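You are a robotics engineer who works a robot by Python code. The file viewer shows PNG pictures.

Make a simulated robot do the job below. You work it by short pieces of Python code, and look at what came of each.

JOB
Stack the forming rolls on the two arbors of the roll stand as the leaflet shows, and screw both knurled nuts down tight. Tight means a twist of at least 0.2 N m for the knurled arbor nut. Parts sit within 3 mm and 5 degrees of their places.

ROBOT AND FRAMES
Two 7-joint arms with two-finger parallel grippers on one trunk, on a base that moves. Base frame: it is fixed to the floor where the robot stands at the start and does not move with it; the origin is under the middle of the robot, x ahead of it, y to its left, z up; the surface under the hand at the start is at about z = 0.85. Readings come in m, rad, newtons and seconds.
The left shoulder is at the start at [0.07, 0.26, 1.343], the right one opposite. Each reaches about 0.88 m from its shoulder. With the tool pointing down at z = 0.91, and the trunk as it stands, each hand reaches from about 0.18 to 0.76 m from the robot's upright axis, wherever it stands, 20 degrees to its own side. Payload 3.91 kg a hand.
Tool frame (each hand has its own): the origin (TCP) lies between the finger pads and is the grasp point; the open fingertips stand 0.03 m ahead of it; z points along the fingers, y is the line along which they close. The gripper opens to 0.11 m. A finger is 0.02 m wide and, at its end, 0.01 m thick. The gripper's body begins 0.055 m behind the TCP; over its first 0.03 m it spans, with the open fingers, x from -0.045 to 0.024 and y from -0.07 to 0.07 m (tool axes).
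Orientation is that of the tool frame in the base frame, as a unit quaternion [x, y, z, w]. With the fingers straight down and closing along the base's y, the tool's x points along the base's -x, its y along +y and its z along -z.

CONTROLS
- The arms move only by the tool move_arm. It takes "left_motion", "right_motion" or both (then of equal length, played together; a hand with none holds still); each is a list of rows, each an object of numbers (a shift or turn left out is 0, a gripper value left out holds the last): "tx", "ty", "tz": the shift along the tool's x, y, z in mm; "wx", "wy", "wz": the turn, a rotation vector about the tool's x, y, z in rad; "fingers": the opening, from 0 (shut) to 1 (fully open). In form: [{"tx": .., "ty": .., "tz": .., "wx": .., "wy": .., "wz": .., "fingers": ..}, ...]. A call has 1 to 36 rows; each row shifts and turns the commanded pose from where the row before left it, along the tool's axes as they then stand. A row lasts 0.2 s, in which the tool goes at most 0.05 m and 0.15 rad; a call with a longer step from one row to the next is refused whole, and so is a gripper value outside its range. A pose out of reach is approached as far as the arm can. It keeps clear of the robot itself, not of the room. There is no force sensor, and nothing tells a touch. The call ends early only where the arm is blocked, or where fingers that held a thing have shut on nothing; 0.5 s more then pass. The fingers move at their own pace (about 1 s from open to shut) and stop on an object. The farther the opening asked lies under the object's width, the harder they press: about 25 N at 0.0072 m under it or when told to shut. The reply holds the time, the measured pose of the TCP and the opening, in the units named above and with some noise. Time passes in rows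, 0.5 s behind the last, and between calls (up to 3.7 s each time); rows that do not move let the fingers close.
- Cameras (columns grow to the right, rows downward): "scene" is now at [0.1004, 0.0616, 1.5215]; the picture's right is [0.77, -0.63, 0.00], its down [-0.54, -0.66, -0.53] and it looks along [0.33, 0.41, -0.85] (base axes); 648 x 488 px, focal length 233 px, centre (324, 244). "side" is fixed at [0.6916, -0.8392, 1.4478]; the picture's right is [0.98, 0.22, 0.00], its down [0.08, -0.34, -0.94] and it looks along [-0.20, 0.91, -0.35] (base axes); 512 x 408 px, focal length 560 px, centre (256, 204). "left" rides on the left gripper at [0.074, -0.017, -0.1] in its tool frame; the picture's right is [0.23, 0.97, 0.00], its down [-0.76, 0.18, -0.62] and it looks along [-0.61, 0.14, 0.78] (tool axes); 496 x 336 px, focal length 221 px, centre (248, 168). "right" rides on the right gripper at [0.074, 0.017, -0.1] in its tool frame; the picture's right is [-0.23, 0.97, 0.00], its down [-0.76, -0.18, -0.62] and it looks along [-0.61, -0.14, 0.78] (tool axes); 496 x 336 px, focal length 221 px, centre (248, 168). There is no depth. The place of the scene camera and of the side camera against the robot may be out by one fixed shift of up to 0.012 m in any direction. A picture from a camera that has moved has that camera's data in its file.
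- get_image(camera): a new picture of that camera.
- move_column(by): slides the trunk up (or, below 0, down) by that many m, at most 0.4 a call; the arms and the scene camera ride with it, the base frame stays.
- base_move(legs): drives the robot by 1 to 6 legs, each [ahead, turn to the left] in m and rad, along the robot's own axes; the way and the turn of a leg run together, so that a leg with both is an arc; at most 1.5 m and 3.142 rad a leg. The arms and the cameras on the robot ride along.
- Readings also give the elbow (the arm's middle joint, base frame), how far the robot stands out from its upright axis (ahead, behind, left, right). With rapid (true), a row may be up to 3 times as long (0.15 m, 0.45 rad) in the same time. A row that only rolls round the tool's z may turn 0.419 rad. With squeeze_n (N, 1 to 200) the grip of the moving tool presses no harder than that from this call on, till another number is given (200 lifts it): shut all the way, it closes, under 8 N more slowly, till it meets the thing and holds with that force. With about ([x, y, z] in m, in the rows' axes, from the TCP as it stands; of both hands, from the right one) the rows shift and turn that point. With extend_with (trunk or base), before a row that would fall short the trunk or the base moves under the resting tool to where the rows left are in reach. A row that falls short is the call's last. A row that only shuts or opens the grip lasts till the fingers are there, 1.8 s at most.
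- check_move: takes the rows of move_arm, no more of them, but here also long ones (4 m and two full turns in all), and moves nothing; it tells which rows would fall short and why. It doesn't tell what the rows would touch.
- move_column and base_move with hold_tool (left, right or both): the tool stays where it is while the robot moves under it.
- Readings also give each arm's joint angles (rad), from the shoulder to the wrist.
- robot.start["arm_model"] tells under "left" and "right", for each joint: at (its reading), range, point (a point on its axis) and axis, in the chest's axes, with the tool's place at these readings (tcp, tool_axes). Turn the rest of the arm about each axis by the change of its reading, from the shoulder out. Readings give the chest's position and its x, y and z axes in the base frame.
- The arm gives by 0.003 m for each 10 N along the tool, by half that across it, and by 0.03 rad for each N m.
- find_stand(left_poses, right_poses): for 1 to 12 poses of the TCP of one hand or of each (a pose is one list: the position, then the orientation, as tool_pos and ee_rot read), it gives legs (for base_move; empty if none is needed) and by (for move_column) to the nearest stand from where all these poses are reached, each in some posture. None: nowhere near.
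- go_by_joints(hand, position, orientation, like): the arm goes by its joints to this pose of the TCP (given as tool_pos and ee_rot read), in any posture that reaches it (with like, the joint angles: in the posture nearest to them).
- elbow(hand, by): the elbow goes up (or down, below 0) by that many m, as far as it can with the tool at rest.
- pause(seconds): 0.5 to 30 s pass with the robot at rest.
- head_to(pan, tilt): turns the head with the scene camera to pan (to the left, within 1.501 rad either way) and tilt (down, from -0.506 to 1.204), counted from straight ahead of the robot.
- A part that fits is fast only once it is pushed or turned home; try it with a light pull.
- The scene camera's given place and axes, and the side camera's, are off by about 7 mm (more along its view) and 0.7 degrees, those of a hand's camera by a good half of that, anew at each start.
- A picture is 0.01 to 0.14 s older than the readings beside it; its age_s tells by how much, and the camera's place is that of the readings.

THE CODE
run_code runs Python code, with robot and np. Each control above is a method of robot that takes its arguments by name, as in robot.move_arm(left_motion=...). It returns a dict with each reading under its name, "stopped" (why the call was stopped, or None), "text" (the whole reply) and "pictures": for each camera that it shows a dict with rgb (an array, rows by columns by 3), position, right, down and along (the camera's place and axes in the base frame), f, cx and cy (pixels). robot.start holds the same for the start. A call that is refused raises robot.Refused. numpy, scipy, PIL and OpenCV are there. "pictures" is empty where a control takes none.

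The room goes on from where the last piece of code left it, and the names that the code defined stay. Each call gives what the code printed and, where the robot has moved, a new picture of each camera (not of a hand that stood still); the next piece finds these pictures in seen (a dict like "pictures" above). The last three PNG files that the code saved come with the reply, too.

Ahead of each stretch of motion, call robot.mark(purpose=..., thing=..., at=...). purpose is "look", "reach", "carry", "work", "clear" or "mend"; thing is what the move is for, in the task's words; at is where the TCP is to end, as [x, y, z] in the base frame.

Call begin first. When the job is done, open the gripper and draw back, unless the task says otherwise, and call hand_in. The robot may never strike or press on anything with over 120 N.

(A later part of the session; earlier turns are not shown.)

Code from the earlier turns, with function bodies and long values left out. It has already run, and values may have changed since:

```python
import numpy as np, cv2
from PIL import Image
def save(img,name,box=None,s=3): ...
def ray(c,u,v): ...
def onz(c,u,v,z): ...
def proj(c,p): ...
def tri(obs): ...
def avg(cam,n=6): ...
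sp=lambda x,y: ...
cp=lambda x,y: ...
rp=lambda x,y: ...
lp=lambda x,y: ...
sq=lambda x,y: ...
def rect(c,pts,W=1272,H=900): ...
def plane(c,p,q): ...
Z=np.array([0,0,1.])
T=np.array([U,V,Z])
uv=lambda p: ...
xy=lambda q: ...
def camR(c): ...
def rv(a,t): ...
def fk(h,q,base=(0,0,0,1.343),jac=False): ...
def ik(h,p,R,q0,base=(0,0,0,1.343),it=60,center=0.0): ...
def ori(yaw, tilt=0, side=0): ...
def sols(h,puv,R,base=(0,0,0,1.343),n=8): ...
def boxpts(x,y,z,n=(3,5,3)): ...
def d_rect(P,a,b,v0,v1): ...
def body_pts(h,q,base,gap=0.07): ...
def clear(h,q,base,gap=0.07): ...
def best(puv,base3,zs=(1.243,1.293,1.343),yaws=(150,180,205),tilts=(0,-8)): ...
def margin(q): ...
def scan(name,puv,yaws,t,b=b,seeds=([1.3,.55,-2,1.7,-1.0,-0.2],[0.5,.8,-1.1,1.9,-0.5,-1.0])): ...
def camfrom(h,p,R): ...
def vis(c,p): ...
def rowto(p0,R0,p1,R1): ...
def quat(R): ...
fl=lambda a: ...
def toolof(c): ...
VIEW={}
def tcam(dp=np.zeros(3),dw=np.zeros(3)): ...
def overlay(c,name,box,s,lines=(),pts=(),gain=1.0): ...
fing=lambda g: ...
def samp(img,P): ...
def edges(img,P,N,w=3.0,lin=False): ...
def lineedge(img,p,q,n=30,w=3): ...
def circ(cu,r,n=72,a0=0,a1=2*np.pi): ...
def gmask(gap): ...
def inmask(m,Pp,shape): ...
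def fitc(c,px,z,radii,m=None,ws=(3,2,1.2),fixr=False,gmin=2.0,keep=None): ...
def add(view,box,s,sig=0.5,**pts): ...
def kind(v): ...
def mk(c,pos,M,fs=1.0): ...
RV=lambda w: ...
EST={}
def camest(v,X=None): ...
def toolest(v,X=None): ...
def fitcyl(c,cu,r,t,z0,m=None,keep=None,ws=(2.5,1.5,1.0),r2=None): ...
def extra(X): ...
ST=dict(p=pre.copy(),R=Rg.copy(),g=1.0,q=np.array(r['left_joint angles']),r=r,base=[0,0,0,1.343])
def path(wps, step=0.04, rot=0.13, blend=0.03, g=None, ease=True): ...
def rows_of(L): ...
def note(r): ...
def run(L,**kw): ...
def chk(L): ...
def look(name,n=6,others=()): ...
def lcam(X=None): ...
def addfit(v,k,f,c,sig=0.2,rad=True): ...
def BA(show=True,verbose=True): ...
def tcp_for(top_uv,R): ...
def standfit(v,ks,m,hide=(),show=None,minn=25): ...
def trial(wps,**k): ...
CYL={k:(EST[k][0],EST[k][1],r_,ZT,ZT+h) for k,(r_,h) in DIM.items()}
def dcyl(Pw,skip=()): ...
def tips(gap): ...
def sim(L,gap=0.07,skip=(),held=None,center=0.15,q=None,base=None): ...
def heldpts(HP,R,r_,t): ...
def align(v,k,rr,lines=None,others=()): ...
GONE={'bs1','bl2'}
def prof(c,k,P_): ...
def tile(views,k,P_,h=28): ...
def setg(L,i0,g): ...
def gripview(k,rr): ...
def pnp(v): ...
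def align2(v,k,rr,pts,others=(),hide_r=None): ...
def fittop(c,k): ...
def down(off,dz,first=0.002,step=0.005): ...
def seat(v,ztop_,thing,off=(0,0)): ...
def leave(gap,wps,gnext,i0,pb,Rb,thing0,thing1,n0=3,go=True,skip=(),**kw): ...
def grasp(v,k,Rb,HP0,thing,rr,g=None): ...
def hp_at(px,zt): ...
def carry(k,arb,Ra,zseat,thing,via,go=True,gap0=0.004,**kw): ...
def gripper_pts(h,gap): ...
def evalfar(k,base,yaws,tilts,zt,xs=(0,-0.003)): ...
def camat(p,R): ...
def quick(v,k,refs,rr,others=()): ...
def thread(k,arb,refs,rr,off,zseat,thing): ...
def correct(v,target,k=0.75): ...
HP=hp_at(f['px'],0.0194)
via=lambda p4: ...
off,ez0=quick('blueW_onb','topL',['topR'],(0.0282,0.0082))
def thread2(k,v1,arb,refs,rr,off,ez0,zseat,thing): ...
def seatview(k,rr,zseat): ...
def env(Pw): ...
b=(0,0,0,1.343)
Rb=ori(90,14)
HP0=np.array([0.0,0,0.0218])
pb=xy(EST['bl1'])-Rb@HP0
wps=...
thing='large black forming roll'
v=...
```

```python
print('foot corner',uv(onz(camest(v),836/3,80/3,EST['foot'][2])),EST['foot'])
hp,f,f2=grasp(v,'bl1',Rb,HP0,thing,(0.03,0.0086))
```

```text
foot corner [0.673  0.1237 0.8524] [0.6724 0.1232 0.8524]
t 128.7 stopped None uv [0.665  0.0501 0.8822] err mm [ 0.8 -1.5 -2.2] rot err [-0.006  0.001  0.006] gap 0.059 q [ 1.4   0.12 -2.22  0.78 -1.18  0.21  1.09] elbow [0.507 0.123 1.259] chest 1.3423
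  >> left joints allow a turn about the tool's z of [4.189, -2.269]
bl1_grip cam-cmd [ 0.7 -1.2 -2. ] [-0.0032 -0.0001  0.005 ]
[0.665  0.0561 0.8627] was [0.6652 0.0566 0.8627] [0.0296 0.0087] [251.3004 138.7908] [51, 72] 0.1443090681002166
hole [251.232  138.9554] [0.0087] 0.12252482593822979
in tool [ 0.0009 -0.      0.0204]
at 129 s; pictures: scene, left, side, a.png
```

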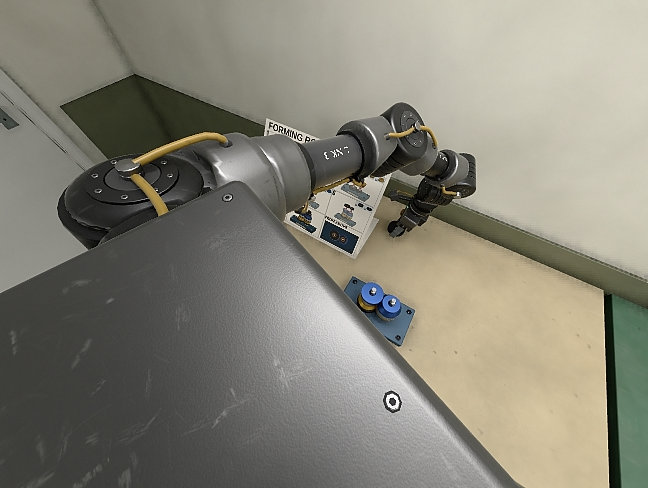

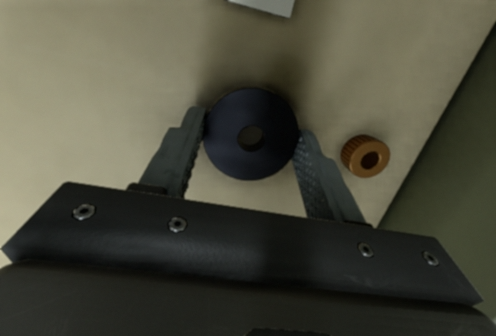

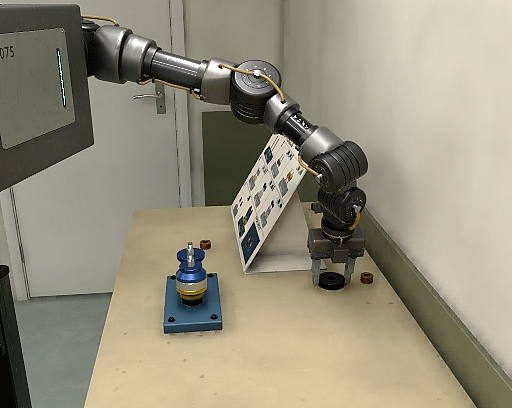

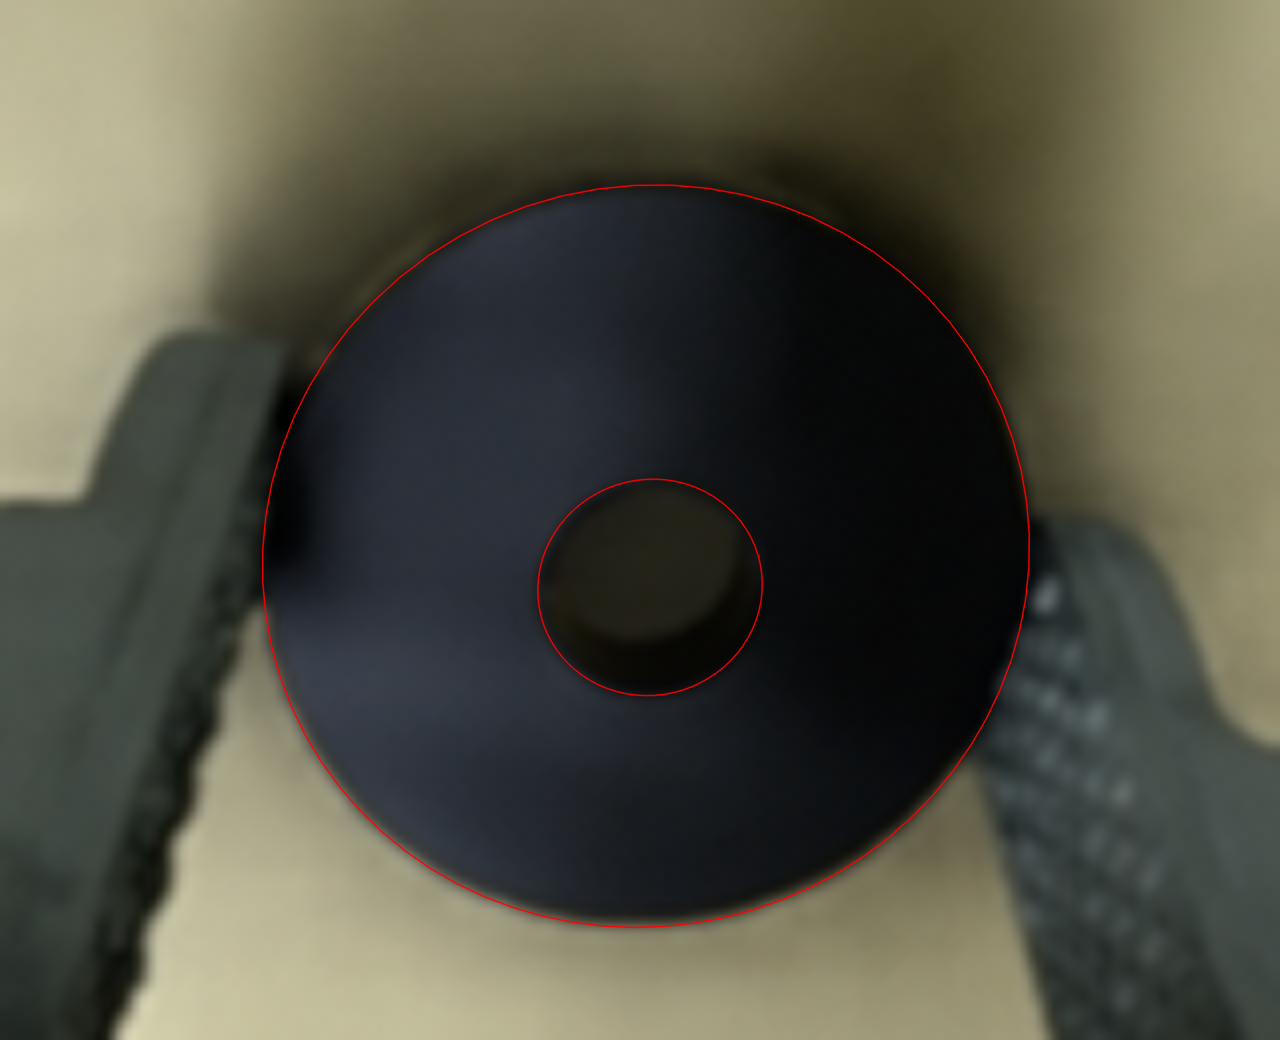

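```python
HP=hp_at(f['px'],0.021);print(HP);TH=0.013;HELD=heldpts(HP,Rb,0.0298,TH);GONE.add('bl1')
Ra=ori(98,14)
via=lambda p4:[(ST['p']+xy((-0.002,-0.004,0.03)),Rb),(xy((0.61,0.005,0.975)),Rb),(xy((0.47,0.01,1.035)),ori(95,14))]
if carry('bl1','topL',Ra,0.9658,thing,via,gap0=0.005,rot=0.14,blend=0.035,step=0.036):
    v='bl1_over';off,ez=quick(v,'topL',['topR'],(0.0297,0.0086))
```

```text
[0.0006 0.0001 0.021 ]
min grip-leaf, grip-wall, arm-leaf, arm-wall, margin, ok [0.024 0.073 0.074 0.091 0.119 1.   ] at [1 0 0 0 5 0] of 13 q end [ 1.76  0.08 -2.12  2.23 -1.17  0.04  2.53] {'arbL': 0.021, 'arbR': 0.016}
min grip-leaf, grip-wall, arm-leaf, arm-wall, margin, ok [0.145 0.376 0.225 0.234 0.296 1.   ] at [2 2 2 2 0 0] of 3 q end [ 1.71  0.06 -2.18  2.18 -1.14 -0.02  2.5 ] {'silL': 0.025, 'blueN': 0.001, 'blueW': 0.001, 'arbL': 0.021, 'arbR': 0.015, 'blueNb': 0.017}
every row is in reach 13
t 131.8 stopped None uv [0.3655 0.0217 1.0135] err mm [ 2.1 -0.1 -1.5] rot err [-0.005 -0.002  0.009] gap 0.059 q [ 1.75  0.09 -2.1   2.23 -1.19  0.03  2.53] elbow [0.506 0.104 1.392] chest 1.3422
  >> left joints allow a turn about the tool's z of [5.411, -0.349]
bl1_over cam-cmd [ 1.8 -0.7 -1.2] [-0.0048  0.0003  0.0072]
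   topR d mm [0.3 0. ] r [5.3] 0.09 [72]
   sFL d mm [0.5 0.4] r [7.4] 0.06 [72] False
   sBL d mm [0.6 0.5] r [6.9] 0.08 [72] True
   sBR d mm [-5.5  5.1] r [8.5] 0.15 [57] False
pnp ['topR', 'sBL'] [-0.1  0.1 -0.3 -0.2  0.1 -0. ] cost 0.7 est-cmd [ 1.7 -0.6 -1.5]
offset [ -0.8093   0.5607 -16.1945]
at 132 s; pictures: scene, left, side, a.png
```

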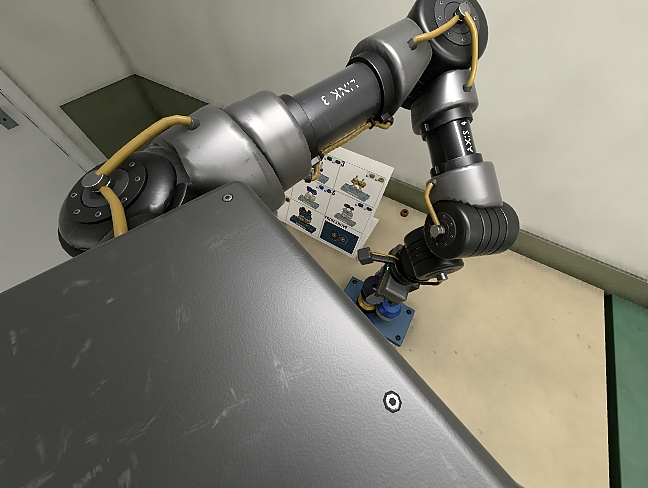

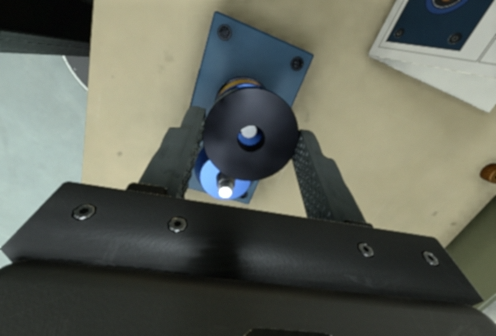

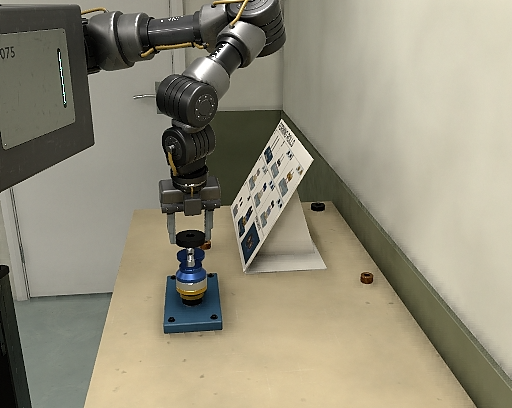

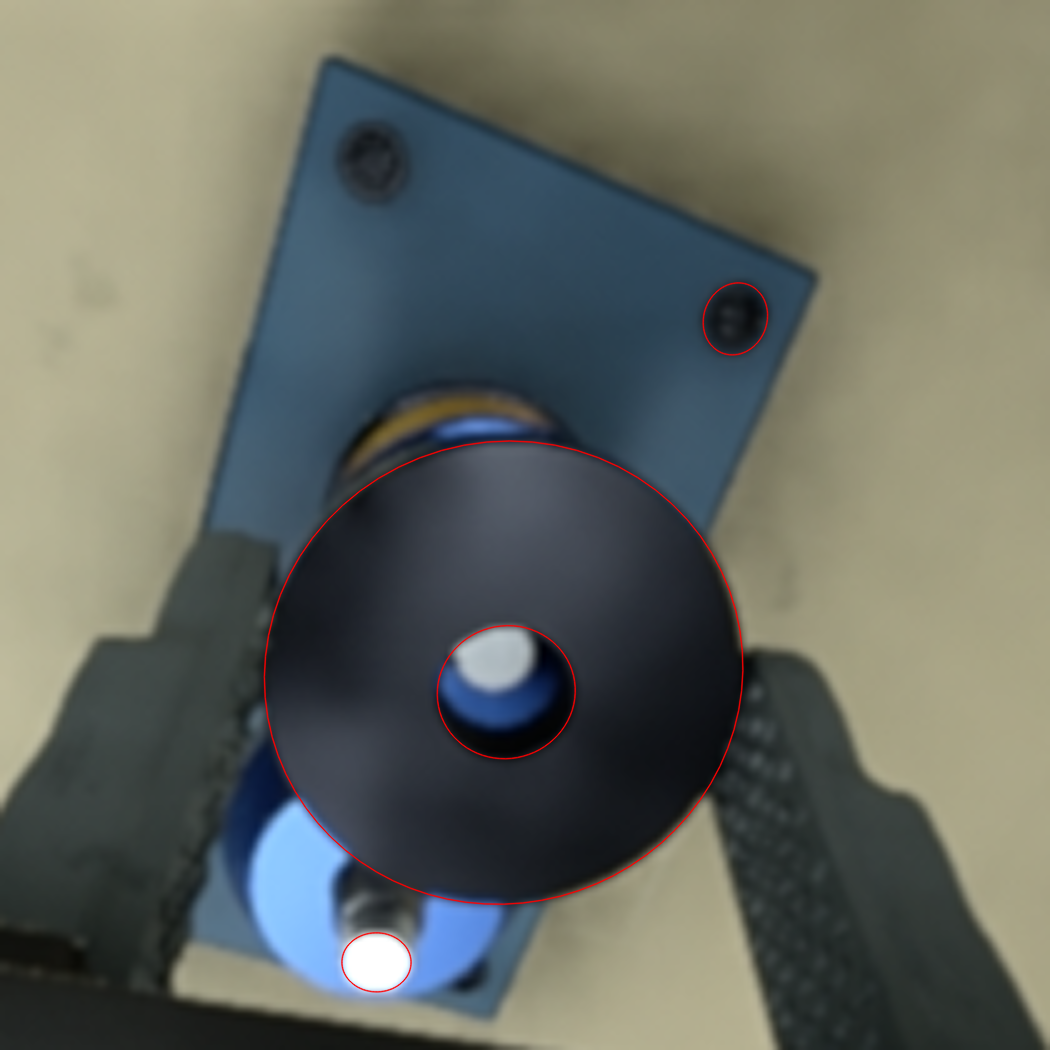

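```python
print(off, thing, ST['p'], uv(ST['p']))
res=thread('bl1','topL',['topR'],(0.0297,0.0086),off*[0.85,0.85,1],0.9658,thing)
print(res)
```

```text
[-0.0008  0.0006 -0.0162] large black forming roll [0.3365 0.1389 1.015 ] [0.3634 0.0218 1.015 ]
t 133.1 stopped None uv [0.3627 0.0222 1.0017] err mm [-0.  -0.1 -0.6] rot err [-0.005 -0.002  0.009] gap 0.059 q [ 1.72  0.08 -2.12  2.22 -1.19  0.    2.52] elbow [0.511 0.105 1.38 ] chest 1.3426
  >> left joints allow a turn about the tool's z of [5.411, -0.349]
bl1_on cam-cmd [ 0.  -0.6 -1.6] [-0.0028  0.0001  0.0059]
   sFL d mm [-1.1  0.1] r [4.8] 0.13 [72] False
   sBL d mm [-1.   0.1] r [6.9] 0.07 [72] True
   sBR d mm [-2.2  2. ] r [6.4] 0.16 [48] False
pnp ['sBL'] [ 0.2  0.3  0.7  0.1 -0.2 -0.1] cost 1.2 est-cmd [ 0.4 -0.4 -0.9]
offset [ 1.2469 -0.1238 -4.0722]
t 134.2 stopped None uv [0.3655 0.0218 0.9879] err mm [ 1.7 -0.4 -0.9] rot err [ 0.001  0.002 -0.001] gap 0.059 q [ 1.68  0.08 -2.14  2.18 -1.19 -0.02  2.5 ] elbow [0.511 0.103 1.37 ] chest 1.3425
  >> left joints allow a turn about the tool's z of [5.411, -0.524]
bl1_on2 cam-cmd [ 0.9  0.1 -1.3] [ 0.0013  0.0012 -0.0015]
   topL d mm [0.5 0.1] r [5.2] 0.15 [65]
   sFL d mm [0.5 0.3] r [7.3] 0.06 [72] False
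   sBL d mm [0.2 0.5] r [7.] 0.08 [72] True
pnp ['topL', 'sBL'] [ 0.1 -0.4  0.1 -0.1 -0.1 -0.1] cost 1.0 est-cmd [ 0.9 -0.3 -1.2]
offset [-0.3135 -0.0554  9.6896]
slip px [0.0647 0.024 ]
t 134.9 stopped None uv [0.3653 0.0214 0.9873] err mm [ 1.6 -0.7  0.6] rot err [-0.003 -0.    -0.002] gap 0.059 q [ 1.68  0.08 -2.14  2.18 -1.19 -0.02  2.5 ] elbow [0.51  0.099 1.369] chest 1.3427
  >> left joints allow a turn about the tool's z of [5.411, -0.524]
bl1_seat cam-cmd [ 1.  -1.7 -0.1] [-0.0031  0.0012 -0.0003]
top at [0.3643 0.0265 0.9667] expected 0.9658
None
at 135 s; pictures: scene, left, side, a.png, b.png
```

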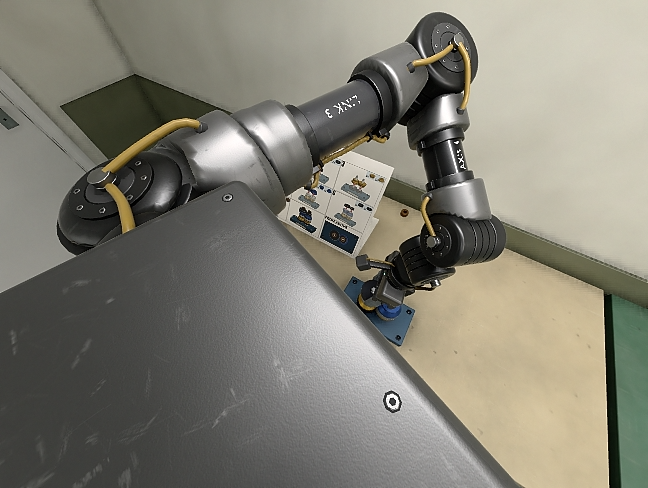

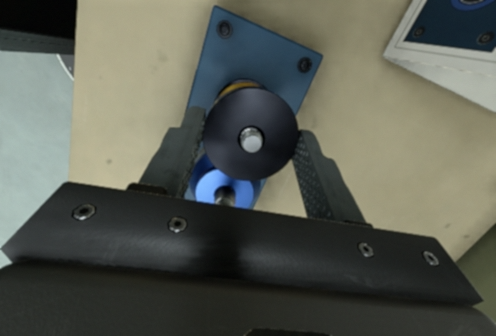

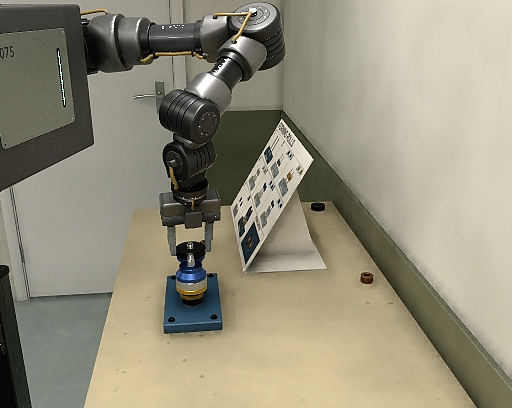

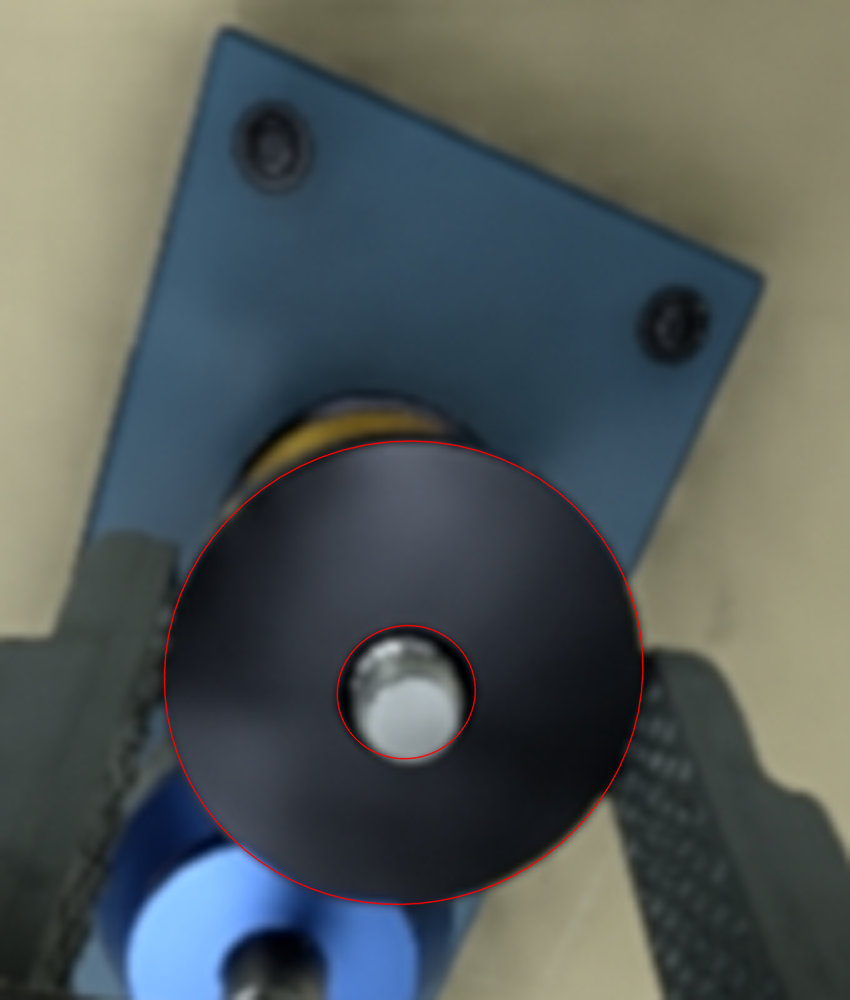

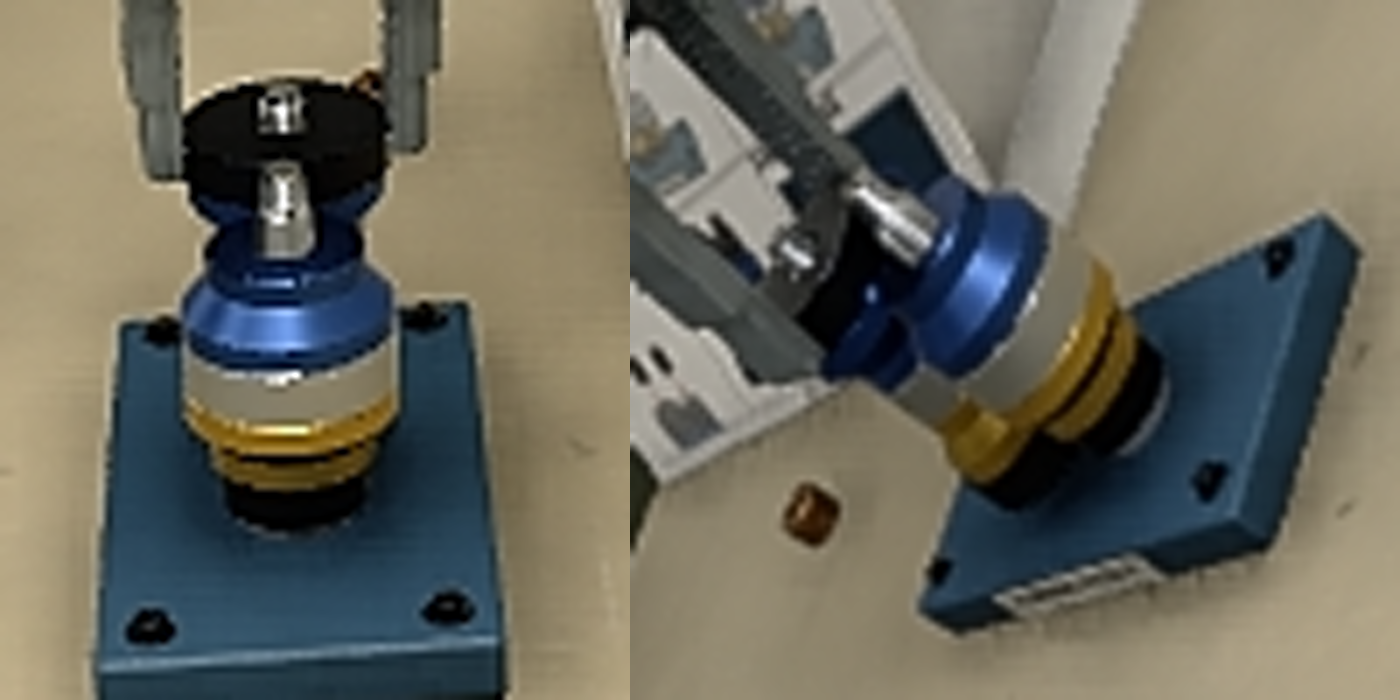

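```python
print({k:v for k,v in ST['r'].items() if k not in('pictures','text')})
print(ST['r']['text'][:1500])
cs=camest('bl1_seat_side');cl=camest('bl1_seat');cr=camest('bl1_seat_right')
for px in [(135,212),(110,310),(86,405)]: print(uv(onz(cs,*px,0.85)))
for px in [(76,20),(73,100),(70,170)]: print(uv(onz(cl,*px,0.85)))
overlay(cs,'a.png',(0,0,256,408),3,gain=1.8)
overlay(cr,'b.png',(0,0,496,336),2,gain=1.5)
overlay(cl,'c.png',(0,0,200,200),5,gain=2.5)
```

```text
{'stopped': None, 'time_s': 134.9, 'left_tool_pos': [0.3384, 0.1392, 0.9873], 'left_ee_rot': [0.518, 0.847, 0.065, -0.103], 'left_finger_gap': 0.059, 'left_joint angles': [1.682, 0.079, -2.138, 2.182, -1.19, -0.019, 2.503], 'left_elbow': [0.4498, 0.2597, 1.3687], 'right_tool_pos': [0.2183, -0.3609, 1.0224], 'right_ee_rot': [0.814, 0.205, 0.391, -0.378], 'right_finger_gap': 0.1102, 'right_joint angles': [-0.138, 1.719, -1.393, 2.269, 0.565, 0.442, -2.056], 'right_elbow': [0.0779, -0.6377, 1.3669], "left joints allow a turn about the tool's z of": [5.411, -0.524], 'trunk travel left (down, up)': [-0.853, 0.087], 'robot x, y, heading': [-0.0018, -0.0005, 0.003], 'stands out': [0.518, 0.284, 0.346, 0.709], 'chest position': [-0.0007, -0.0003, 1.3427], 'chest axes': [[1.0, 0.0, 0.0002], [0.0, 1.0, 0.0001], [-0.0002, -0.0001, 1.0]], 'head pan, tilt': [0.885, 1.016]}
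time_s: 134.9
left_tool_pos: [0.3384, 0.1392, 0.9873]
left_ee_rot: [0.518, 0.847, 0.065, -0.103]
left_finger_gap: 0.059
left_joint angles: [1.682, 0.079, -2.138, 2.182, -1.19, -0.019, 2.503]
left_elbow: [0.4498, 0.2597, 1.3687]
right_tool_pos: [0.2183, -0.3609, 1.0224]
right_ee_rot: [0.814, 0.205, 0.391, -0.378]
right_finger_gap: 0.1102
right_joint angles: [-0.138, 1.719, -1.393, 2.269, 0.565, 0.442, -2.056]
right_elbow: [0.0779, -0.6377, 1.3669]
left joints allow a turn about the tool's z of: [5.411, -0.524]
trunk travel left (down, up): [-0.853, 0.087]
robot x, y, heading: [-0.0018, -0.0005, 0.003]
stands out: [0.518, 0.284, 0.346, 0.709]
chest position: [-0.0007, -0.0003, 1.3427]
chest axes: [[1.0, 0.0, 0.0002], [0.0, 1.0, 0.0001], [-0.0002, -0.0001, 1.0]]
head pan, tilt: [0.885, 1.016]
[0.1996 0.5506 0.85  ]
[0.1976 0.0008 0.85  ]
[ 0.197  -0.2809  0.85  ]
[0.1952 0.0463 0.85  ]
[ 0.1964 -0.0281  0.85  ]
[ 0.1974 -0.1128  0.85  ]
at 135 s; pictures: a.png, b.png, c.png
```

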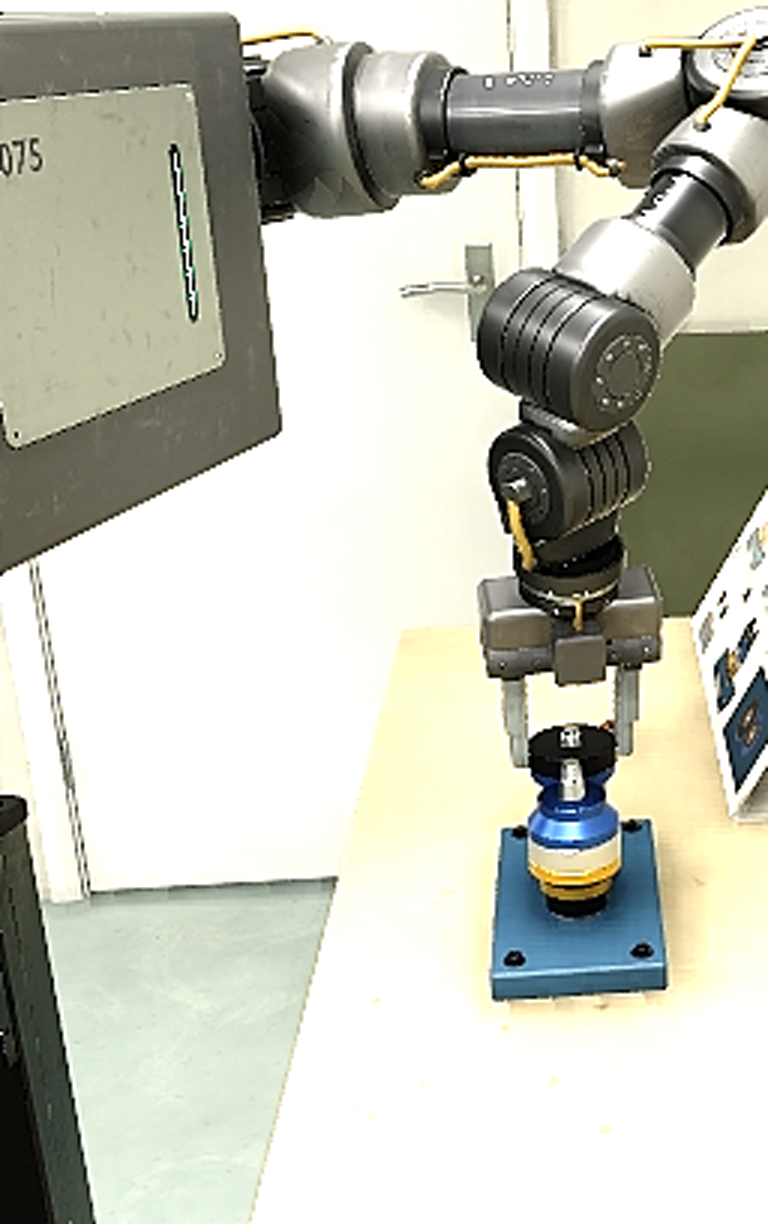

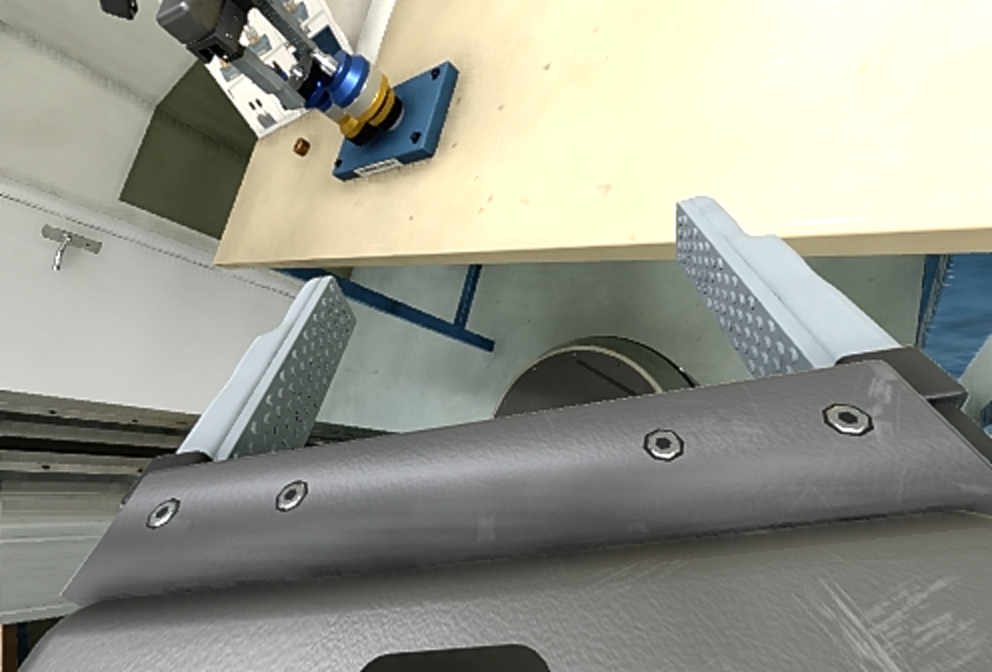

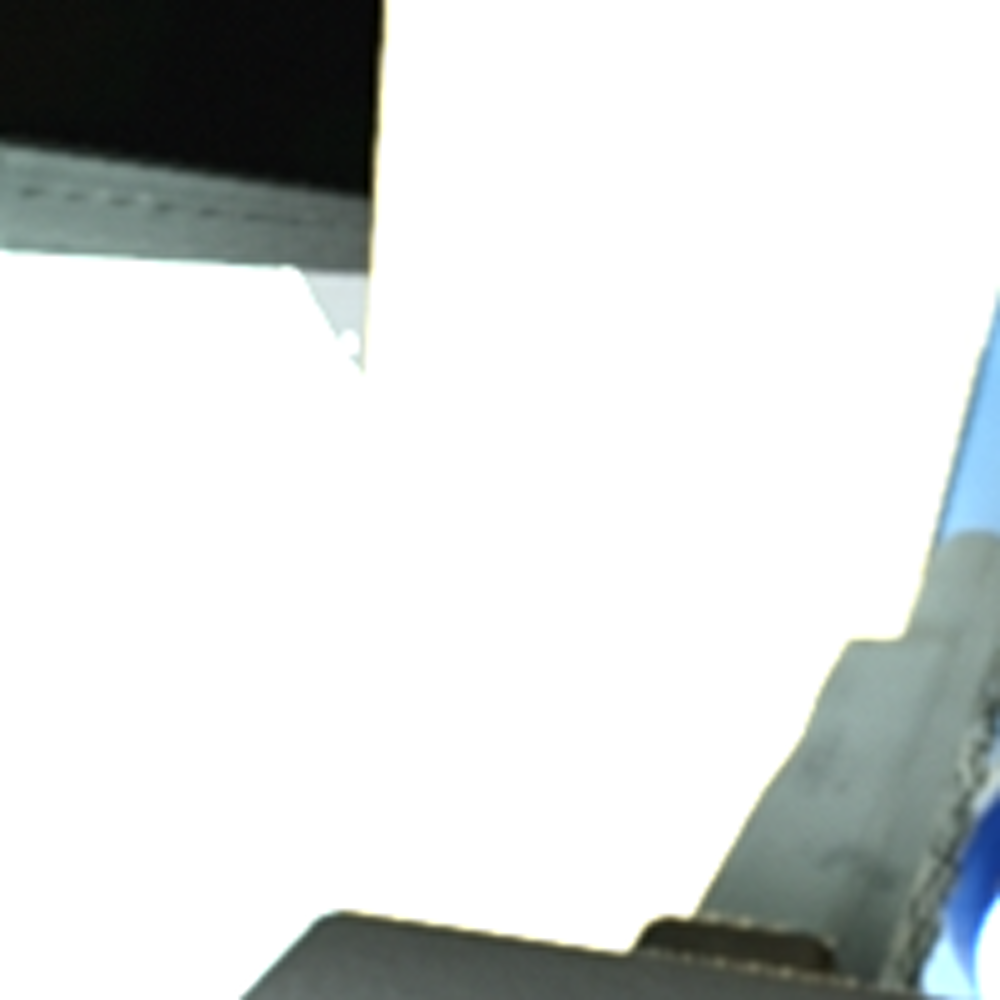

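```python
def vplane(c,px):
    o,d=ray(c,*px);return o[:2],d[:2]/np.linalg.norm(d[:2])
for a_,b_ in [((9,275),(5,50.5)),((31,405),(55,53.5))]:
    o1,d1=vplane(cs,a_);o2,d2=vplane(cl,b_);s_=np.linalg.solve(np.c_[d1,-d2],o2-o1);P_=o1+s_[0]*d1;print('corner',P_,uv(np.r_[P_,0]))
CYL['bl1']=(*EST['topL'][:2],.03,0.953,0.966)
print(EST['bs2'])
for bx in (0.06,0.08,0.10,0.12):
  for cz in (1.343,1.31):
    print(bx,cz)
    for o in evalfar('bs2',(bx,0,0,cz),(140,150,160,170,180,200,210),(-8,-4,0),0.0215,(0,))[:4]: print('   ',o)
```

```text
corner [ 0.0394 -0.025 ] [ 0.0291 -0.0364  0.    ]
corner [ 0.0382 -0.0258] [ 0.0277 -0.0368  0.    ]
[0.7334 0.5076 0.8628]
0.06 1.343
    (0.0138, 210, -4, 0, array([0.019, 0.017, 0.01 , 0.033]), array([ 1.18,  0.96, -1.85,  0.52, -0.98,  0.34,  2.15]))
    (0.0123, 170, -4, 0, array([0.015, 0.02 , 0.008, 0.035]), array([ 1.21,  0.97, -2.  ,  0.56, -0.88,  0.46,  1.55]))
    (0.0115, 160, -4, 0, array([0.031, 0.018, 0.008, 0.034]), array([ 1.22,  0.96, -2.04,  0.55, -0.86,  0.51,  1.39]))
    (0.0106, 150, -4, 0, array([0.037, 0.017, 0.007, 0.033]), array([ 1.23,  0.96, -2.09,  0.54, -0.83,  0.55,  1.25]))
0.06 1.31
    (0.0127, 170, 0, 0, array([0.02 , 0.013, 0.009, 0.021]), array([ 1.33,  0.93, -2.17,  0.53, -0.96,  0.57,  1.56]))
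    (0.0127, 210, -4, 0, array([0.019, 0.017, 0.009, 0.033]), array([ 1.25,  1.03, -1.79,  0.65, -1.07,  0.24,  2.14]))
    (0.0121, 170, -4, 0, array([0.015, 0.02 , 0.008, 0.035]), array([ 1.3 ,  1.04, -1.95,  0.67, -0.98,  0.37,  1.51]))
    (0.012, 180, 0, 0, array([0.012, 0.016, 0.009, 0.021]), array([ 1.32,  0.93, -2.16,  0.52, -0.97,  0.57,  1.72]))
0.08 1.343
    (0.0171, 150, -4, 0, array([0.037, 0.017, 0.013, 0.033]), array([ 1.21,  1.05, -1.97,  0.68, -0.88,  0.43,  1.2 ]))
    (0.0171, 160, -4, 0, array([0.031, 0.018, 0.013, 0.034]), array([ 1.2 ,  1.06, -1.92,  0.69, -0.89,  0.38,  1.37]))
    (0.0171, 210, -4, 0, array([0.019, 0.017, 0.014, 0.033]), array([ 1.14,  1.06, -1.73,  0.69, -1.  ,  0.22,  2.16]))
    (0.0152, 170, -4, 0, array([0.015, 0.02 , 0.013, 0.035]), array([ 1.19,  1.06, -1.88,  0.7 , -0.91,  0.35,  1.53]))
0.08 1.31
    (0.0155, 150, -4, 0, array([0.037, 0.017, 0.012, 0.033]), array([ 1.31,  1.11, -1.95,  0.78, -0.96,  0.36,  1.19]))
    (0.0155, 160, -4, 0, array([0.031, 0.018, 0.011, 0.034]), array([ 1.3 ,  1.12, -1.91,  0.79, -0.98,  0.32,  1.35]))
    (0.0152, 170, -4, 0, array([0.015, 0.02 , 0.011, 0.035]), array([ 1.28,  1.13, -1.88,  0.81, -0.99,  0.29,  1.52]))
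    (0.0151, 210, -4, 0, array([0.019, 0.017, 0.011, 0.033]), array([ 1.23,  1.12, -1.73,  0.8 , -1.06,  0.17,  2.18]))
0.1 1.343
    (0.0179, 160, -4, 0, array([0.031, 0.018, 0.016, 0.034]), array([ 1.18,  1.14, -1.86,  0.82, -0.9 ,  0.31,  1.37]))
    (0.0171, 150, -4, 0, array([0.037, 0.017, 0.016, 0.033]), array([ 1.2 ,  1.13, -1.9 ,  0.8 , -0.88,  0.35,  1.2 ]))
    (0.0171, 210, -4, 0, array([0.019, 0.017, 0.016, 0.033]), array([ 1.11,  1.14, -1.68,  0.82, -0.99,  0.16,  2.19]))
    (0.0152, 170, -4, 0, array([0.015, 0.02 , 0.016, 0.035]), array([ 1.17,  1.14, -1.83,  0.83, -0.91,  0.28,  1.54]))
0.1 1.31
    (0.0179, 160, -4, 0, array([0.031, 0.018, 0.014, 0.034]), array([ 1.28,  1.19, -1.87,  0.91, -0.97,  0.27,  1.37]))
    (0.0171, 150, -4, 0, array([0.037, 0.017, 0.014, 0.033]), array([ 1.3 ,  1.19, -1.9 ,  0.89, -0.97,  0.3 ,  1.2 ]))
    (0.0171, 210, -4, 0, array([0.019, 0.017, 0.013, 0.033]), array([ 1.21,  1.19, -1.7 ,  0.92, -1.05,  0.13,  2.21]))
    (0.0152, 170, -4, 0, array([0.015, 0.02 , 0.014, 0.035]), array([ 1.27,  1.2 , -1.84,  0.92, -0.99,  0.23,  1.54]))
0.12 1.343
    (0.0179, 160, -4, 0, array([0.031, 0.018, 0.018, 0.034]), array([ 1.16,  1.2 , -1.83,  0.92, -0.89,  0.26,  1.39]))
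    (0.0171, 150, -4, 0, array([0.037, 0.017, 0.018, 0.033]), array([ 1.17,  1.2 , -1.86,  0.91, -0.88,  0.29,  1.21]))
    (0.0171, 210, -4, 0, array([0.019, 0.017, 0.019, 0.033]), array([ 1.08,  1.2 , -1.66,  0.93, -0.97,  0.13,  2.22]))
    (0.0152, 170, -4, 0, array([0.015, 0.02 , 0.017, 0.035]), array([ 1.15,  1.21, -1.8 ,  0.93, -0.9 ,  0.23,  1.56]))
0.12 1.31
    (0.0179, 160, -4, 0, array([0.031, 0.018, 0.015, 0.034]), array([ 1.26,  1.26, -1.84,  1.  , -0.97,  0.22,  1.38]))
    (0.0171, 150, -4, 0, array([0.037, 0.017, 0.016, 0.033]), array([ 1.28,  1.25, -1.87,  0.99, -0.96,  0.25,  1.21]))
    (0.0171, 210, -4, 0, array([0.019, 0.017, 0.015, 0.033]), array([ 1.18,  1.26, -1.69,  1.02, -1.04,  0.1 ,  2.24]))
    (0.0152, 170, -4, 0, array([0.015, 0.02 , 0.015, 0.035]), array([ 1.25,  1.26, -1.81,  1.01, -0.98,  0.2 ,  1.55]))
at 135 s; pictures: none, as the robot has not moved
```

```python
B9=(0.09,0,0,1.343)
q0=np.array([1.4,.4,-2.1,1.3,-1.1,0.2,2.6])
for v_ in (0.07,0.15,0.25,0.35,0.44,0.505):
    out=[]
    q0,ok=ik('left',xy((0.727,v_,0.93)),ori(160,-2),q0,B9,it=60,center=0.15)
    for z_ in (0.915,0.945):
      for yw in (150,160,170):
        for tl in (-4,0,3):
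          for u_ in (0.718,0.726,0.734):
            q,ok=ik('left',xy((u_,v_,z_)),ori(yw,tl),q0,B9,it=22,center=0.15)
            if ok: c_=clear('left',q,B9,0.06);out.append((float(c_.min().round(4)),z_,yw,tl,u_,c_.round(3),q.round(2)))
    out.sort(key=lambda o:-o[0]);print(v_)
    for o in out[:3]+[o for o in out if o[2]==160 and o[3]==-4][:2]: print('   ',o)
```

```text
0.07
    (0.0391, 0.945, 170, -4, 0.718, array([0.043, 0.042, 0.039, 0.045]), array([ 1.44,  0.61, -1.84,  1.47, -1.18, -0.13,  2.58]))
    (0.0379, 0.915, 170, -4, 0.718, array([0.051, 0.042, 0.038, 0.043]), array([ 1.38,  0.59, -1.83,  1.41, -1.14, -0.16,  2.54]))
    (0.0371, 0.915, 160, -4, 0.718, array([0.039, 0.04 , 0.037, 0.044]), array([ 1.39,  0.6 , -1.86,  1.41, -1.12, -0.14,  2.37]))
    (0.0371, 0.915, 160, -4, 0.718, array([0.039, 0.04 , 0.037, 0.044]), array([ 1.39,  0.6 , -1.86,  1.41, -1.12, -0.14,  2.37]))
    (0.0324, 0.915, 160, -4, 0.726, array([0.045, 0.032, 0.044, 0.037]), array([ 1.39,  0.59, -1.86,  1.37, -1.11, -0.12,  2.34]))
0.15
    (0.0294, 0.915, 170, -4, 0.726, array([0.029, 0.034, 0.03 , 0.036]), array([ 1.36,  0.77, -1.8 ,  1.44, -1.13, -0.16,  2.39]))
    (0.0262, 0.915, 170, -4, 0.734, array([0.036, 0.026, 0.038, 0.029]), array([ 1.36,  0.75, -1.8 ,  1.4 , -1.13, -0.14,  2.37]))
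    (0.026, 0.915, 160, 0, 0.718, array([0.026, 0.036, 0.035, 0.031]), array([ 1.38,  0.74, -1.85,  1.41, -1.15, -0.07,  2.22]))
    (0.0244, 0.915, 160, -4, 0.734, array([0.027, 0.024, 0.038, 0.03 ]), array([ 1.37,  0.76, -1.82,  1.4 , -1.1 , -0.12,  2.19]))
    (0.0233, 0.915, 160, -4, 0.726, array([0.023, 0.032, 0.03 , 0.037]), array([ 1.37,  0.77, -1.82,  1.44, -1.11, -0.14,  2.22]))
0.25
    (0.0209, 0.945, 150, 0, 0.726, array([0.021, 0.028, 0.044, 0.026]), array([ 1.43,  0.95, -1.83,  1.42, -1.19, -0.03,  1.86]))
    (0.0205, 0.945, 150, -4, 0.734, array([0.021, 0.024, 0.04 , 0.032]), array([ 1.41,  0.98, -1.8 ,  1.45, -1.13, -0.07,  1.84]))
    (0.0193, 0.945, 150, 0, 0.734, array([0.028, 0.02 , 0.052, 0.019]), array([ 1.43,  0.93, -1.83,  1.38, -1.19, -0.01,  1.84]))
    (0.017, 0.945, 160, -4, 0.734, array([0.017, 0.024, 0.039, 0.032]), array([ 1.39,  0.98, -1.78,  1.45, -1.15, -0.09,  2.02]))
    (0.0094, 0.945, 160, -4, 0.726, array([0.009, 0.032, 0.032, 0.04 ]), array([ 1.39,  0.99, -1.77,  1.49, -1.15, -0.1 ,  2.04]))
0.35
    (0.0209, 0.945, 150, 0, 0.726, array([0.021, 0.028, 0.044, 0.028]), array([ 1.37,  1.1 , -1.76,  1.3 , -1.19,  0.01,  1.6 ]))
    (0.0205, 0.945, 150, -4, 0.734, array([0.021, 0.024, 0.04 , 0.032]), array([ 1.35,  1.13, -1.73,  1.33, -1.13, -0.01,  1.58]))
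    (0.02, 0.945, 150, 0, 0.734, array([0.028, 0.02 , 0.052, 0.02 ]), array([ 1.38,  1.07, -1.77,  1.26, -1.19,  0.02,  1.58]))
    (0.017, 0.945, 160, -4, 0.734, array([0.017, 0.024, 0.039, 0.032]), array([ 1.33,  1.13, -1.7 ,  1.33, -1.14, -0.03,  1.76]))
    (0.0094, 0.945, 160, -4, 0.726, array([0.009, 0.032, 0.032, 0.04 ]), array([ 1.33,  1.15, -1.7 ,  1.38, -1.14, -0.04,  1.78]))
0.44
    (0.0209, 0.945, 150, 0, 0.726, array([0.021, 0.028, 0.044, 0.028]), array([ 1.32,  1.17, -1.72,  1.09, -1.19,  0.09,  1.32]))
    (0.0205, 0.945, 150, -4, 0.734, array([0.021, 0.024, 0.04 , 0.032]), array([ 1.3 ,  1.2 , -1.68,  1.11, -1.13,  0.09,  1.32]))
    (0.02, 0.945, 150, 0, 0.734, array([0.028, 0.02 , 0.052, 0.02 ]), array([ 1.33,  1.14, -1.73,  1.03, -1.19,  0.1 ,  1.3 ]))
    (0.017, 0.945, 160, -4, 0.734, array([0.017, 0.024, 0.039, 0.032]), array([ 1.28,  1.2 , -1.66,  1.12, -1.13,  0.06,  1.49]))
    (0.0094, 0.945, 160, -4, 0.726, array([0.009, 0.032, 0.032, 0.04 ]), array([ 1.27,  1.22, -1.65,  1.17, -1.13,  0.05,  1.51]))
0.505
    (0.0313, 0.915, 150, -4, 0.726, array([0.033, 0.032, 0.031, 0.04 ]), array([ 1.2 ,  1.17, -1.71,  0.85, -1.04,  0.23,  1.13]))
    (0.0291, 0.915, 150, 0, 0.718, array([0.029, 0.036, 0.035, 0.036]), array([ 1.23,  1.15, -1.75,  0.83, -1.1 ,  0.22,  1.12]))
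    (0.029, 0.915, 160, -4, 0.726, array([0.029, 0.032, 0.03 , 0.04 ]), array([ 1.18,  1.18, -1.67,  0.87, -1.05,  0.2 ,  1.3 ]))
    (0.029, 0.915, 160, -4, 0.726, array([0.029, 0.032, 0.03 , 0.04 ]), array([ 1.18,  1.18, -1.67,  0.87, -1.05,  0.2 ,  1.3 ]))
    (0.0244, 0.915, 160, -4, 0.734, array([0.032, 0.024, 0.038, 0.032]), array([ 1.19,  1.15, -1.69,  0.8 , -1.06,  0.22,  1.28]))
at 135 s; pictures: none, as the robot has not moved
```

```python
p0=uv(ST['p']);R0=ST['R']
W1=[(xy((p0[0],p0[1]-0.003,1.022)),R0),(xy((0.49,-0.005,1.02)),ori(130,4))]
L1=path(W1,blend=0.02);q1=sim([(ST['p'],R0,0.074/0.11)]+L1,gap=0.074,skip=());print(chk(L1),len(L1),[uv(l[0]).round(3) for l in L1])
for bx in (0.03,0.06,0.09,0.11): print(bx,clear('left',q1,(bx,0,0,1.343),0.074).round(3))
sv=(ST['p'],ST['R']);ST['p'],ST['R']=W1[-1][0]+[0.09,0,0],W1[-1][1]
W2=[(xy((0.675,-0.015,0.975)),ori(160,0)),(xy((0.724,0.07,0.955)),ori(167,-2)),(xy((0.730,0.21,0.955)),ori(152,-2)),(xy((0.730,0.44,0.953)),ori(150,-2)),(xy((0.729,0.505,0.93)),ori(150,-4))]
L2=path(W2);sim(L2,gap=0.06,q=q1,base=B9);ST['p'],ST['R']=sv
```

```text
min grip-leaf, grip-wall, arm-leaf, arm-wall, margin, ok [0.094 0.252 0.165 0.218 0.291 1.   ] at [7 7 7 7 0 0] of 8 q end [ 1.77  0.3  -2.11  1.9  -1.09  0.09  2.58] {'bl1': 0.006, 'blueW': 0.009, 'arbL': 0.017, 'arbR': 0.017}
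every row is in reach 7 [array([0.364, 0.021, 1.005]), array([0.377, 0.017, 1.022]), array([0.402, 0.012, 1.021]), array([0.427, 0.007, 1.021]), array([0.452, 0.002, 1.021]), array([ 0.477, -0.003,  1.02 ]), array([ 0.49 , -0.005,  1.02 ])]
0.03 [0.098 0.223 0.155 0.189]
0.06 [0.099 0.195 0.15  0.161]
0.09 [0.105 0.167 0.148 0.133]
0.11 [0.112 0.148 0.15  0.114]
min grip-leaf, grip-wall, arm-leaf, arm-wall, margin, ok [0.012 0.026 0.034 0.03  0.306 1.   ] at [ 8 11 18 15  4  0] of 19 q end [ 1.39  1.18 -2.01  0.92 -0.96  0.32  1.24] {}
at 135 s; pictures: scene, side
```

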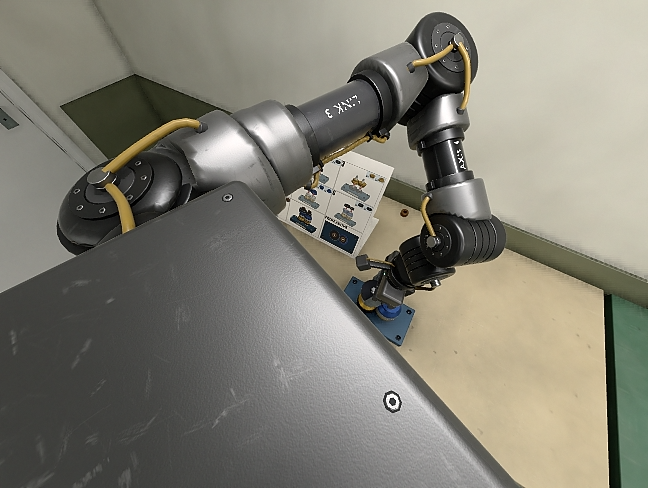

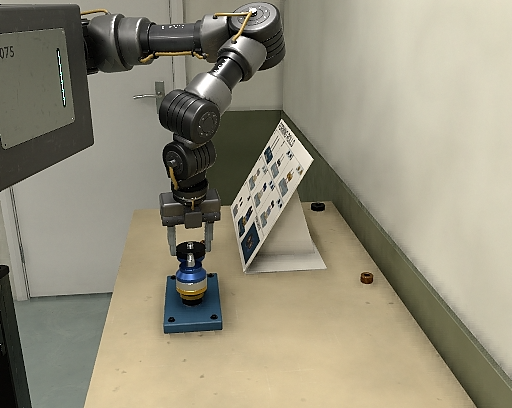

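```python
L1=setg(L1,3,0.06)
robot.mark(purpose='clear',thing='large black forming roll',at=fl(L1[-1][0]))
run([(ST['p'],ST['R'],0.074/0.11)]+L1)
look('pre_drive',others=('side','right'))
r0=ST['r'];thing='small black forming roll'
Rb=ori(150,-4);HP0=np.array([0,0,0.0215]);pb=xy(EST['bs2'])-Rb@HP0
robot.mark(purpose='reach',thing=thing,at=fl(pb))
r=robot.base_move(legs=[[0.09,0.0]]);print(r['text'])
```

```text
t 137.1 stopped None uv [ 0.4936 -0.0041  1.0199] err mm [ 3.6  0.9 -0.1] rot err [0.004 0.004 0.002] gap 0.0601 q [ 1.76  0.3  -2.1   1.88 -1.11  0.1   2.56] elbow [0.525 0.186 1.397] chest 1.343
  >> left joints allow a turn about the tool's z of [5.585, -0.524]
pre_drive cam-cmd [ 1.6 -2.5  2. ] [0.0065 0.0072 0.0025]
time_s: 138.8
left_tool_pos: [0.5527, 0.1552, 1.0217]
left_ee_rot: [0.268, 0.963, 0.009, -0.033]
left_finger_gap: 0.0601
left_joint angles: [1.759, 0.304, -2.096, 1.887, -1.11, 0.093, 2.567]
left_elbow: [0.5251, 0.3485, 1.3972]
right_tool_pos: [0.3055, -0.3609, 1.0215]
right_ee_rot: [0.813, 0.206, 0.392, -0.378]
right_finger_gap: 0.1102
right_joint angles: [-0.138, 1.719, -1.391, 2.269, 0.564, 0.442, -2.056]
right_elbow: [0.1662, -0.6388, 1.3662]
trunk travel left (down, up): [-0.853, 0.087]
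robot x, y, heading: [0.0885, -0.0002, 0.002]
stands out: [0.521, 0.284, 0.419, 0.709]
chest position: [0.0849, -0.0, 1.3419]
chest axes: [[1.0, 0.0013, 0.0017], [-0.0013, 1.0, 0.0001], [-0.0017, -0.0001, 1.0]]
head pan, tilt: [0.885, 1.016]
at 139 s; pictures: scene, right, left, side
```

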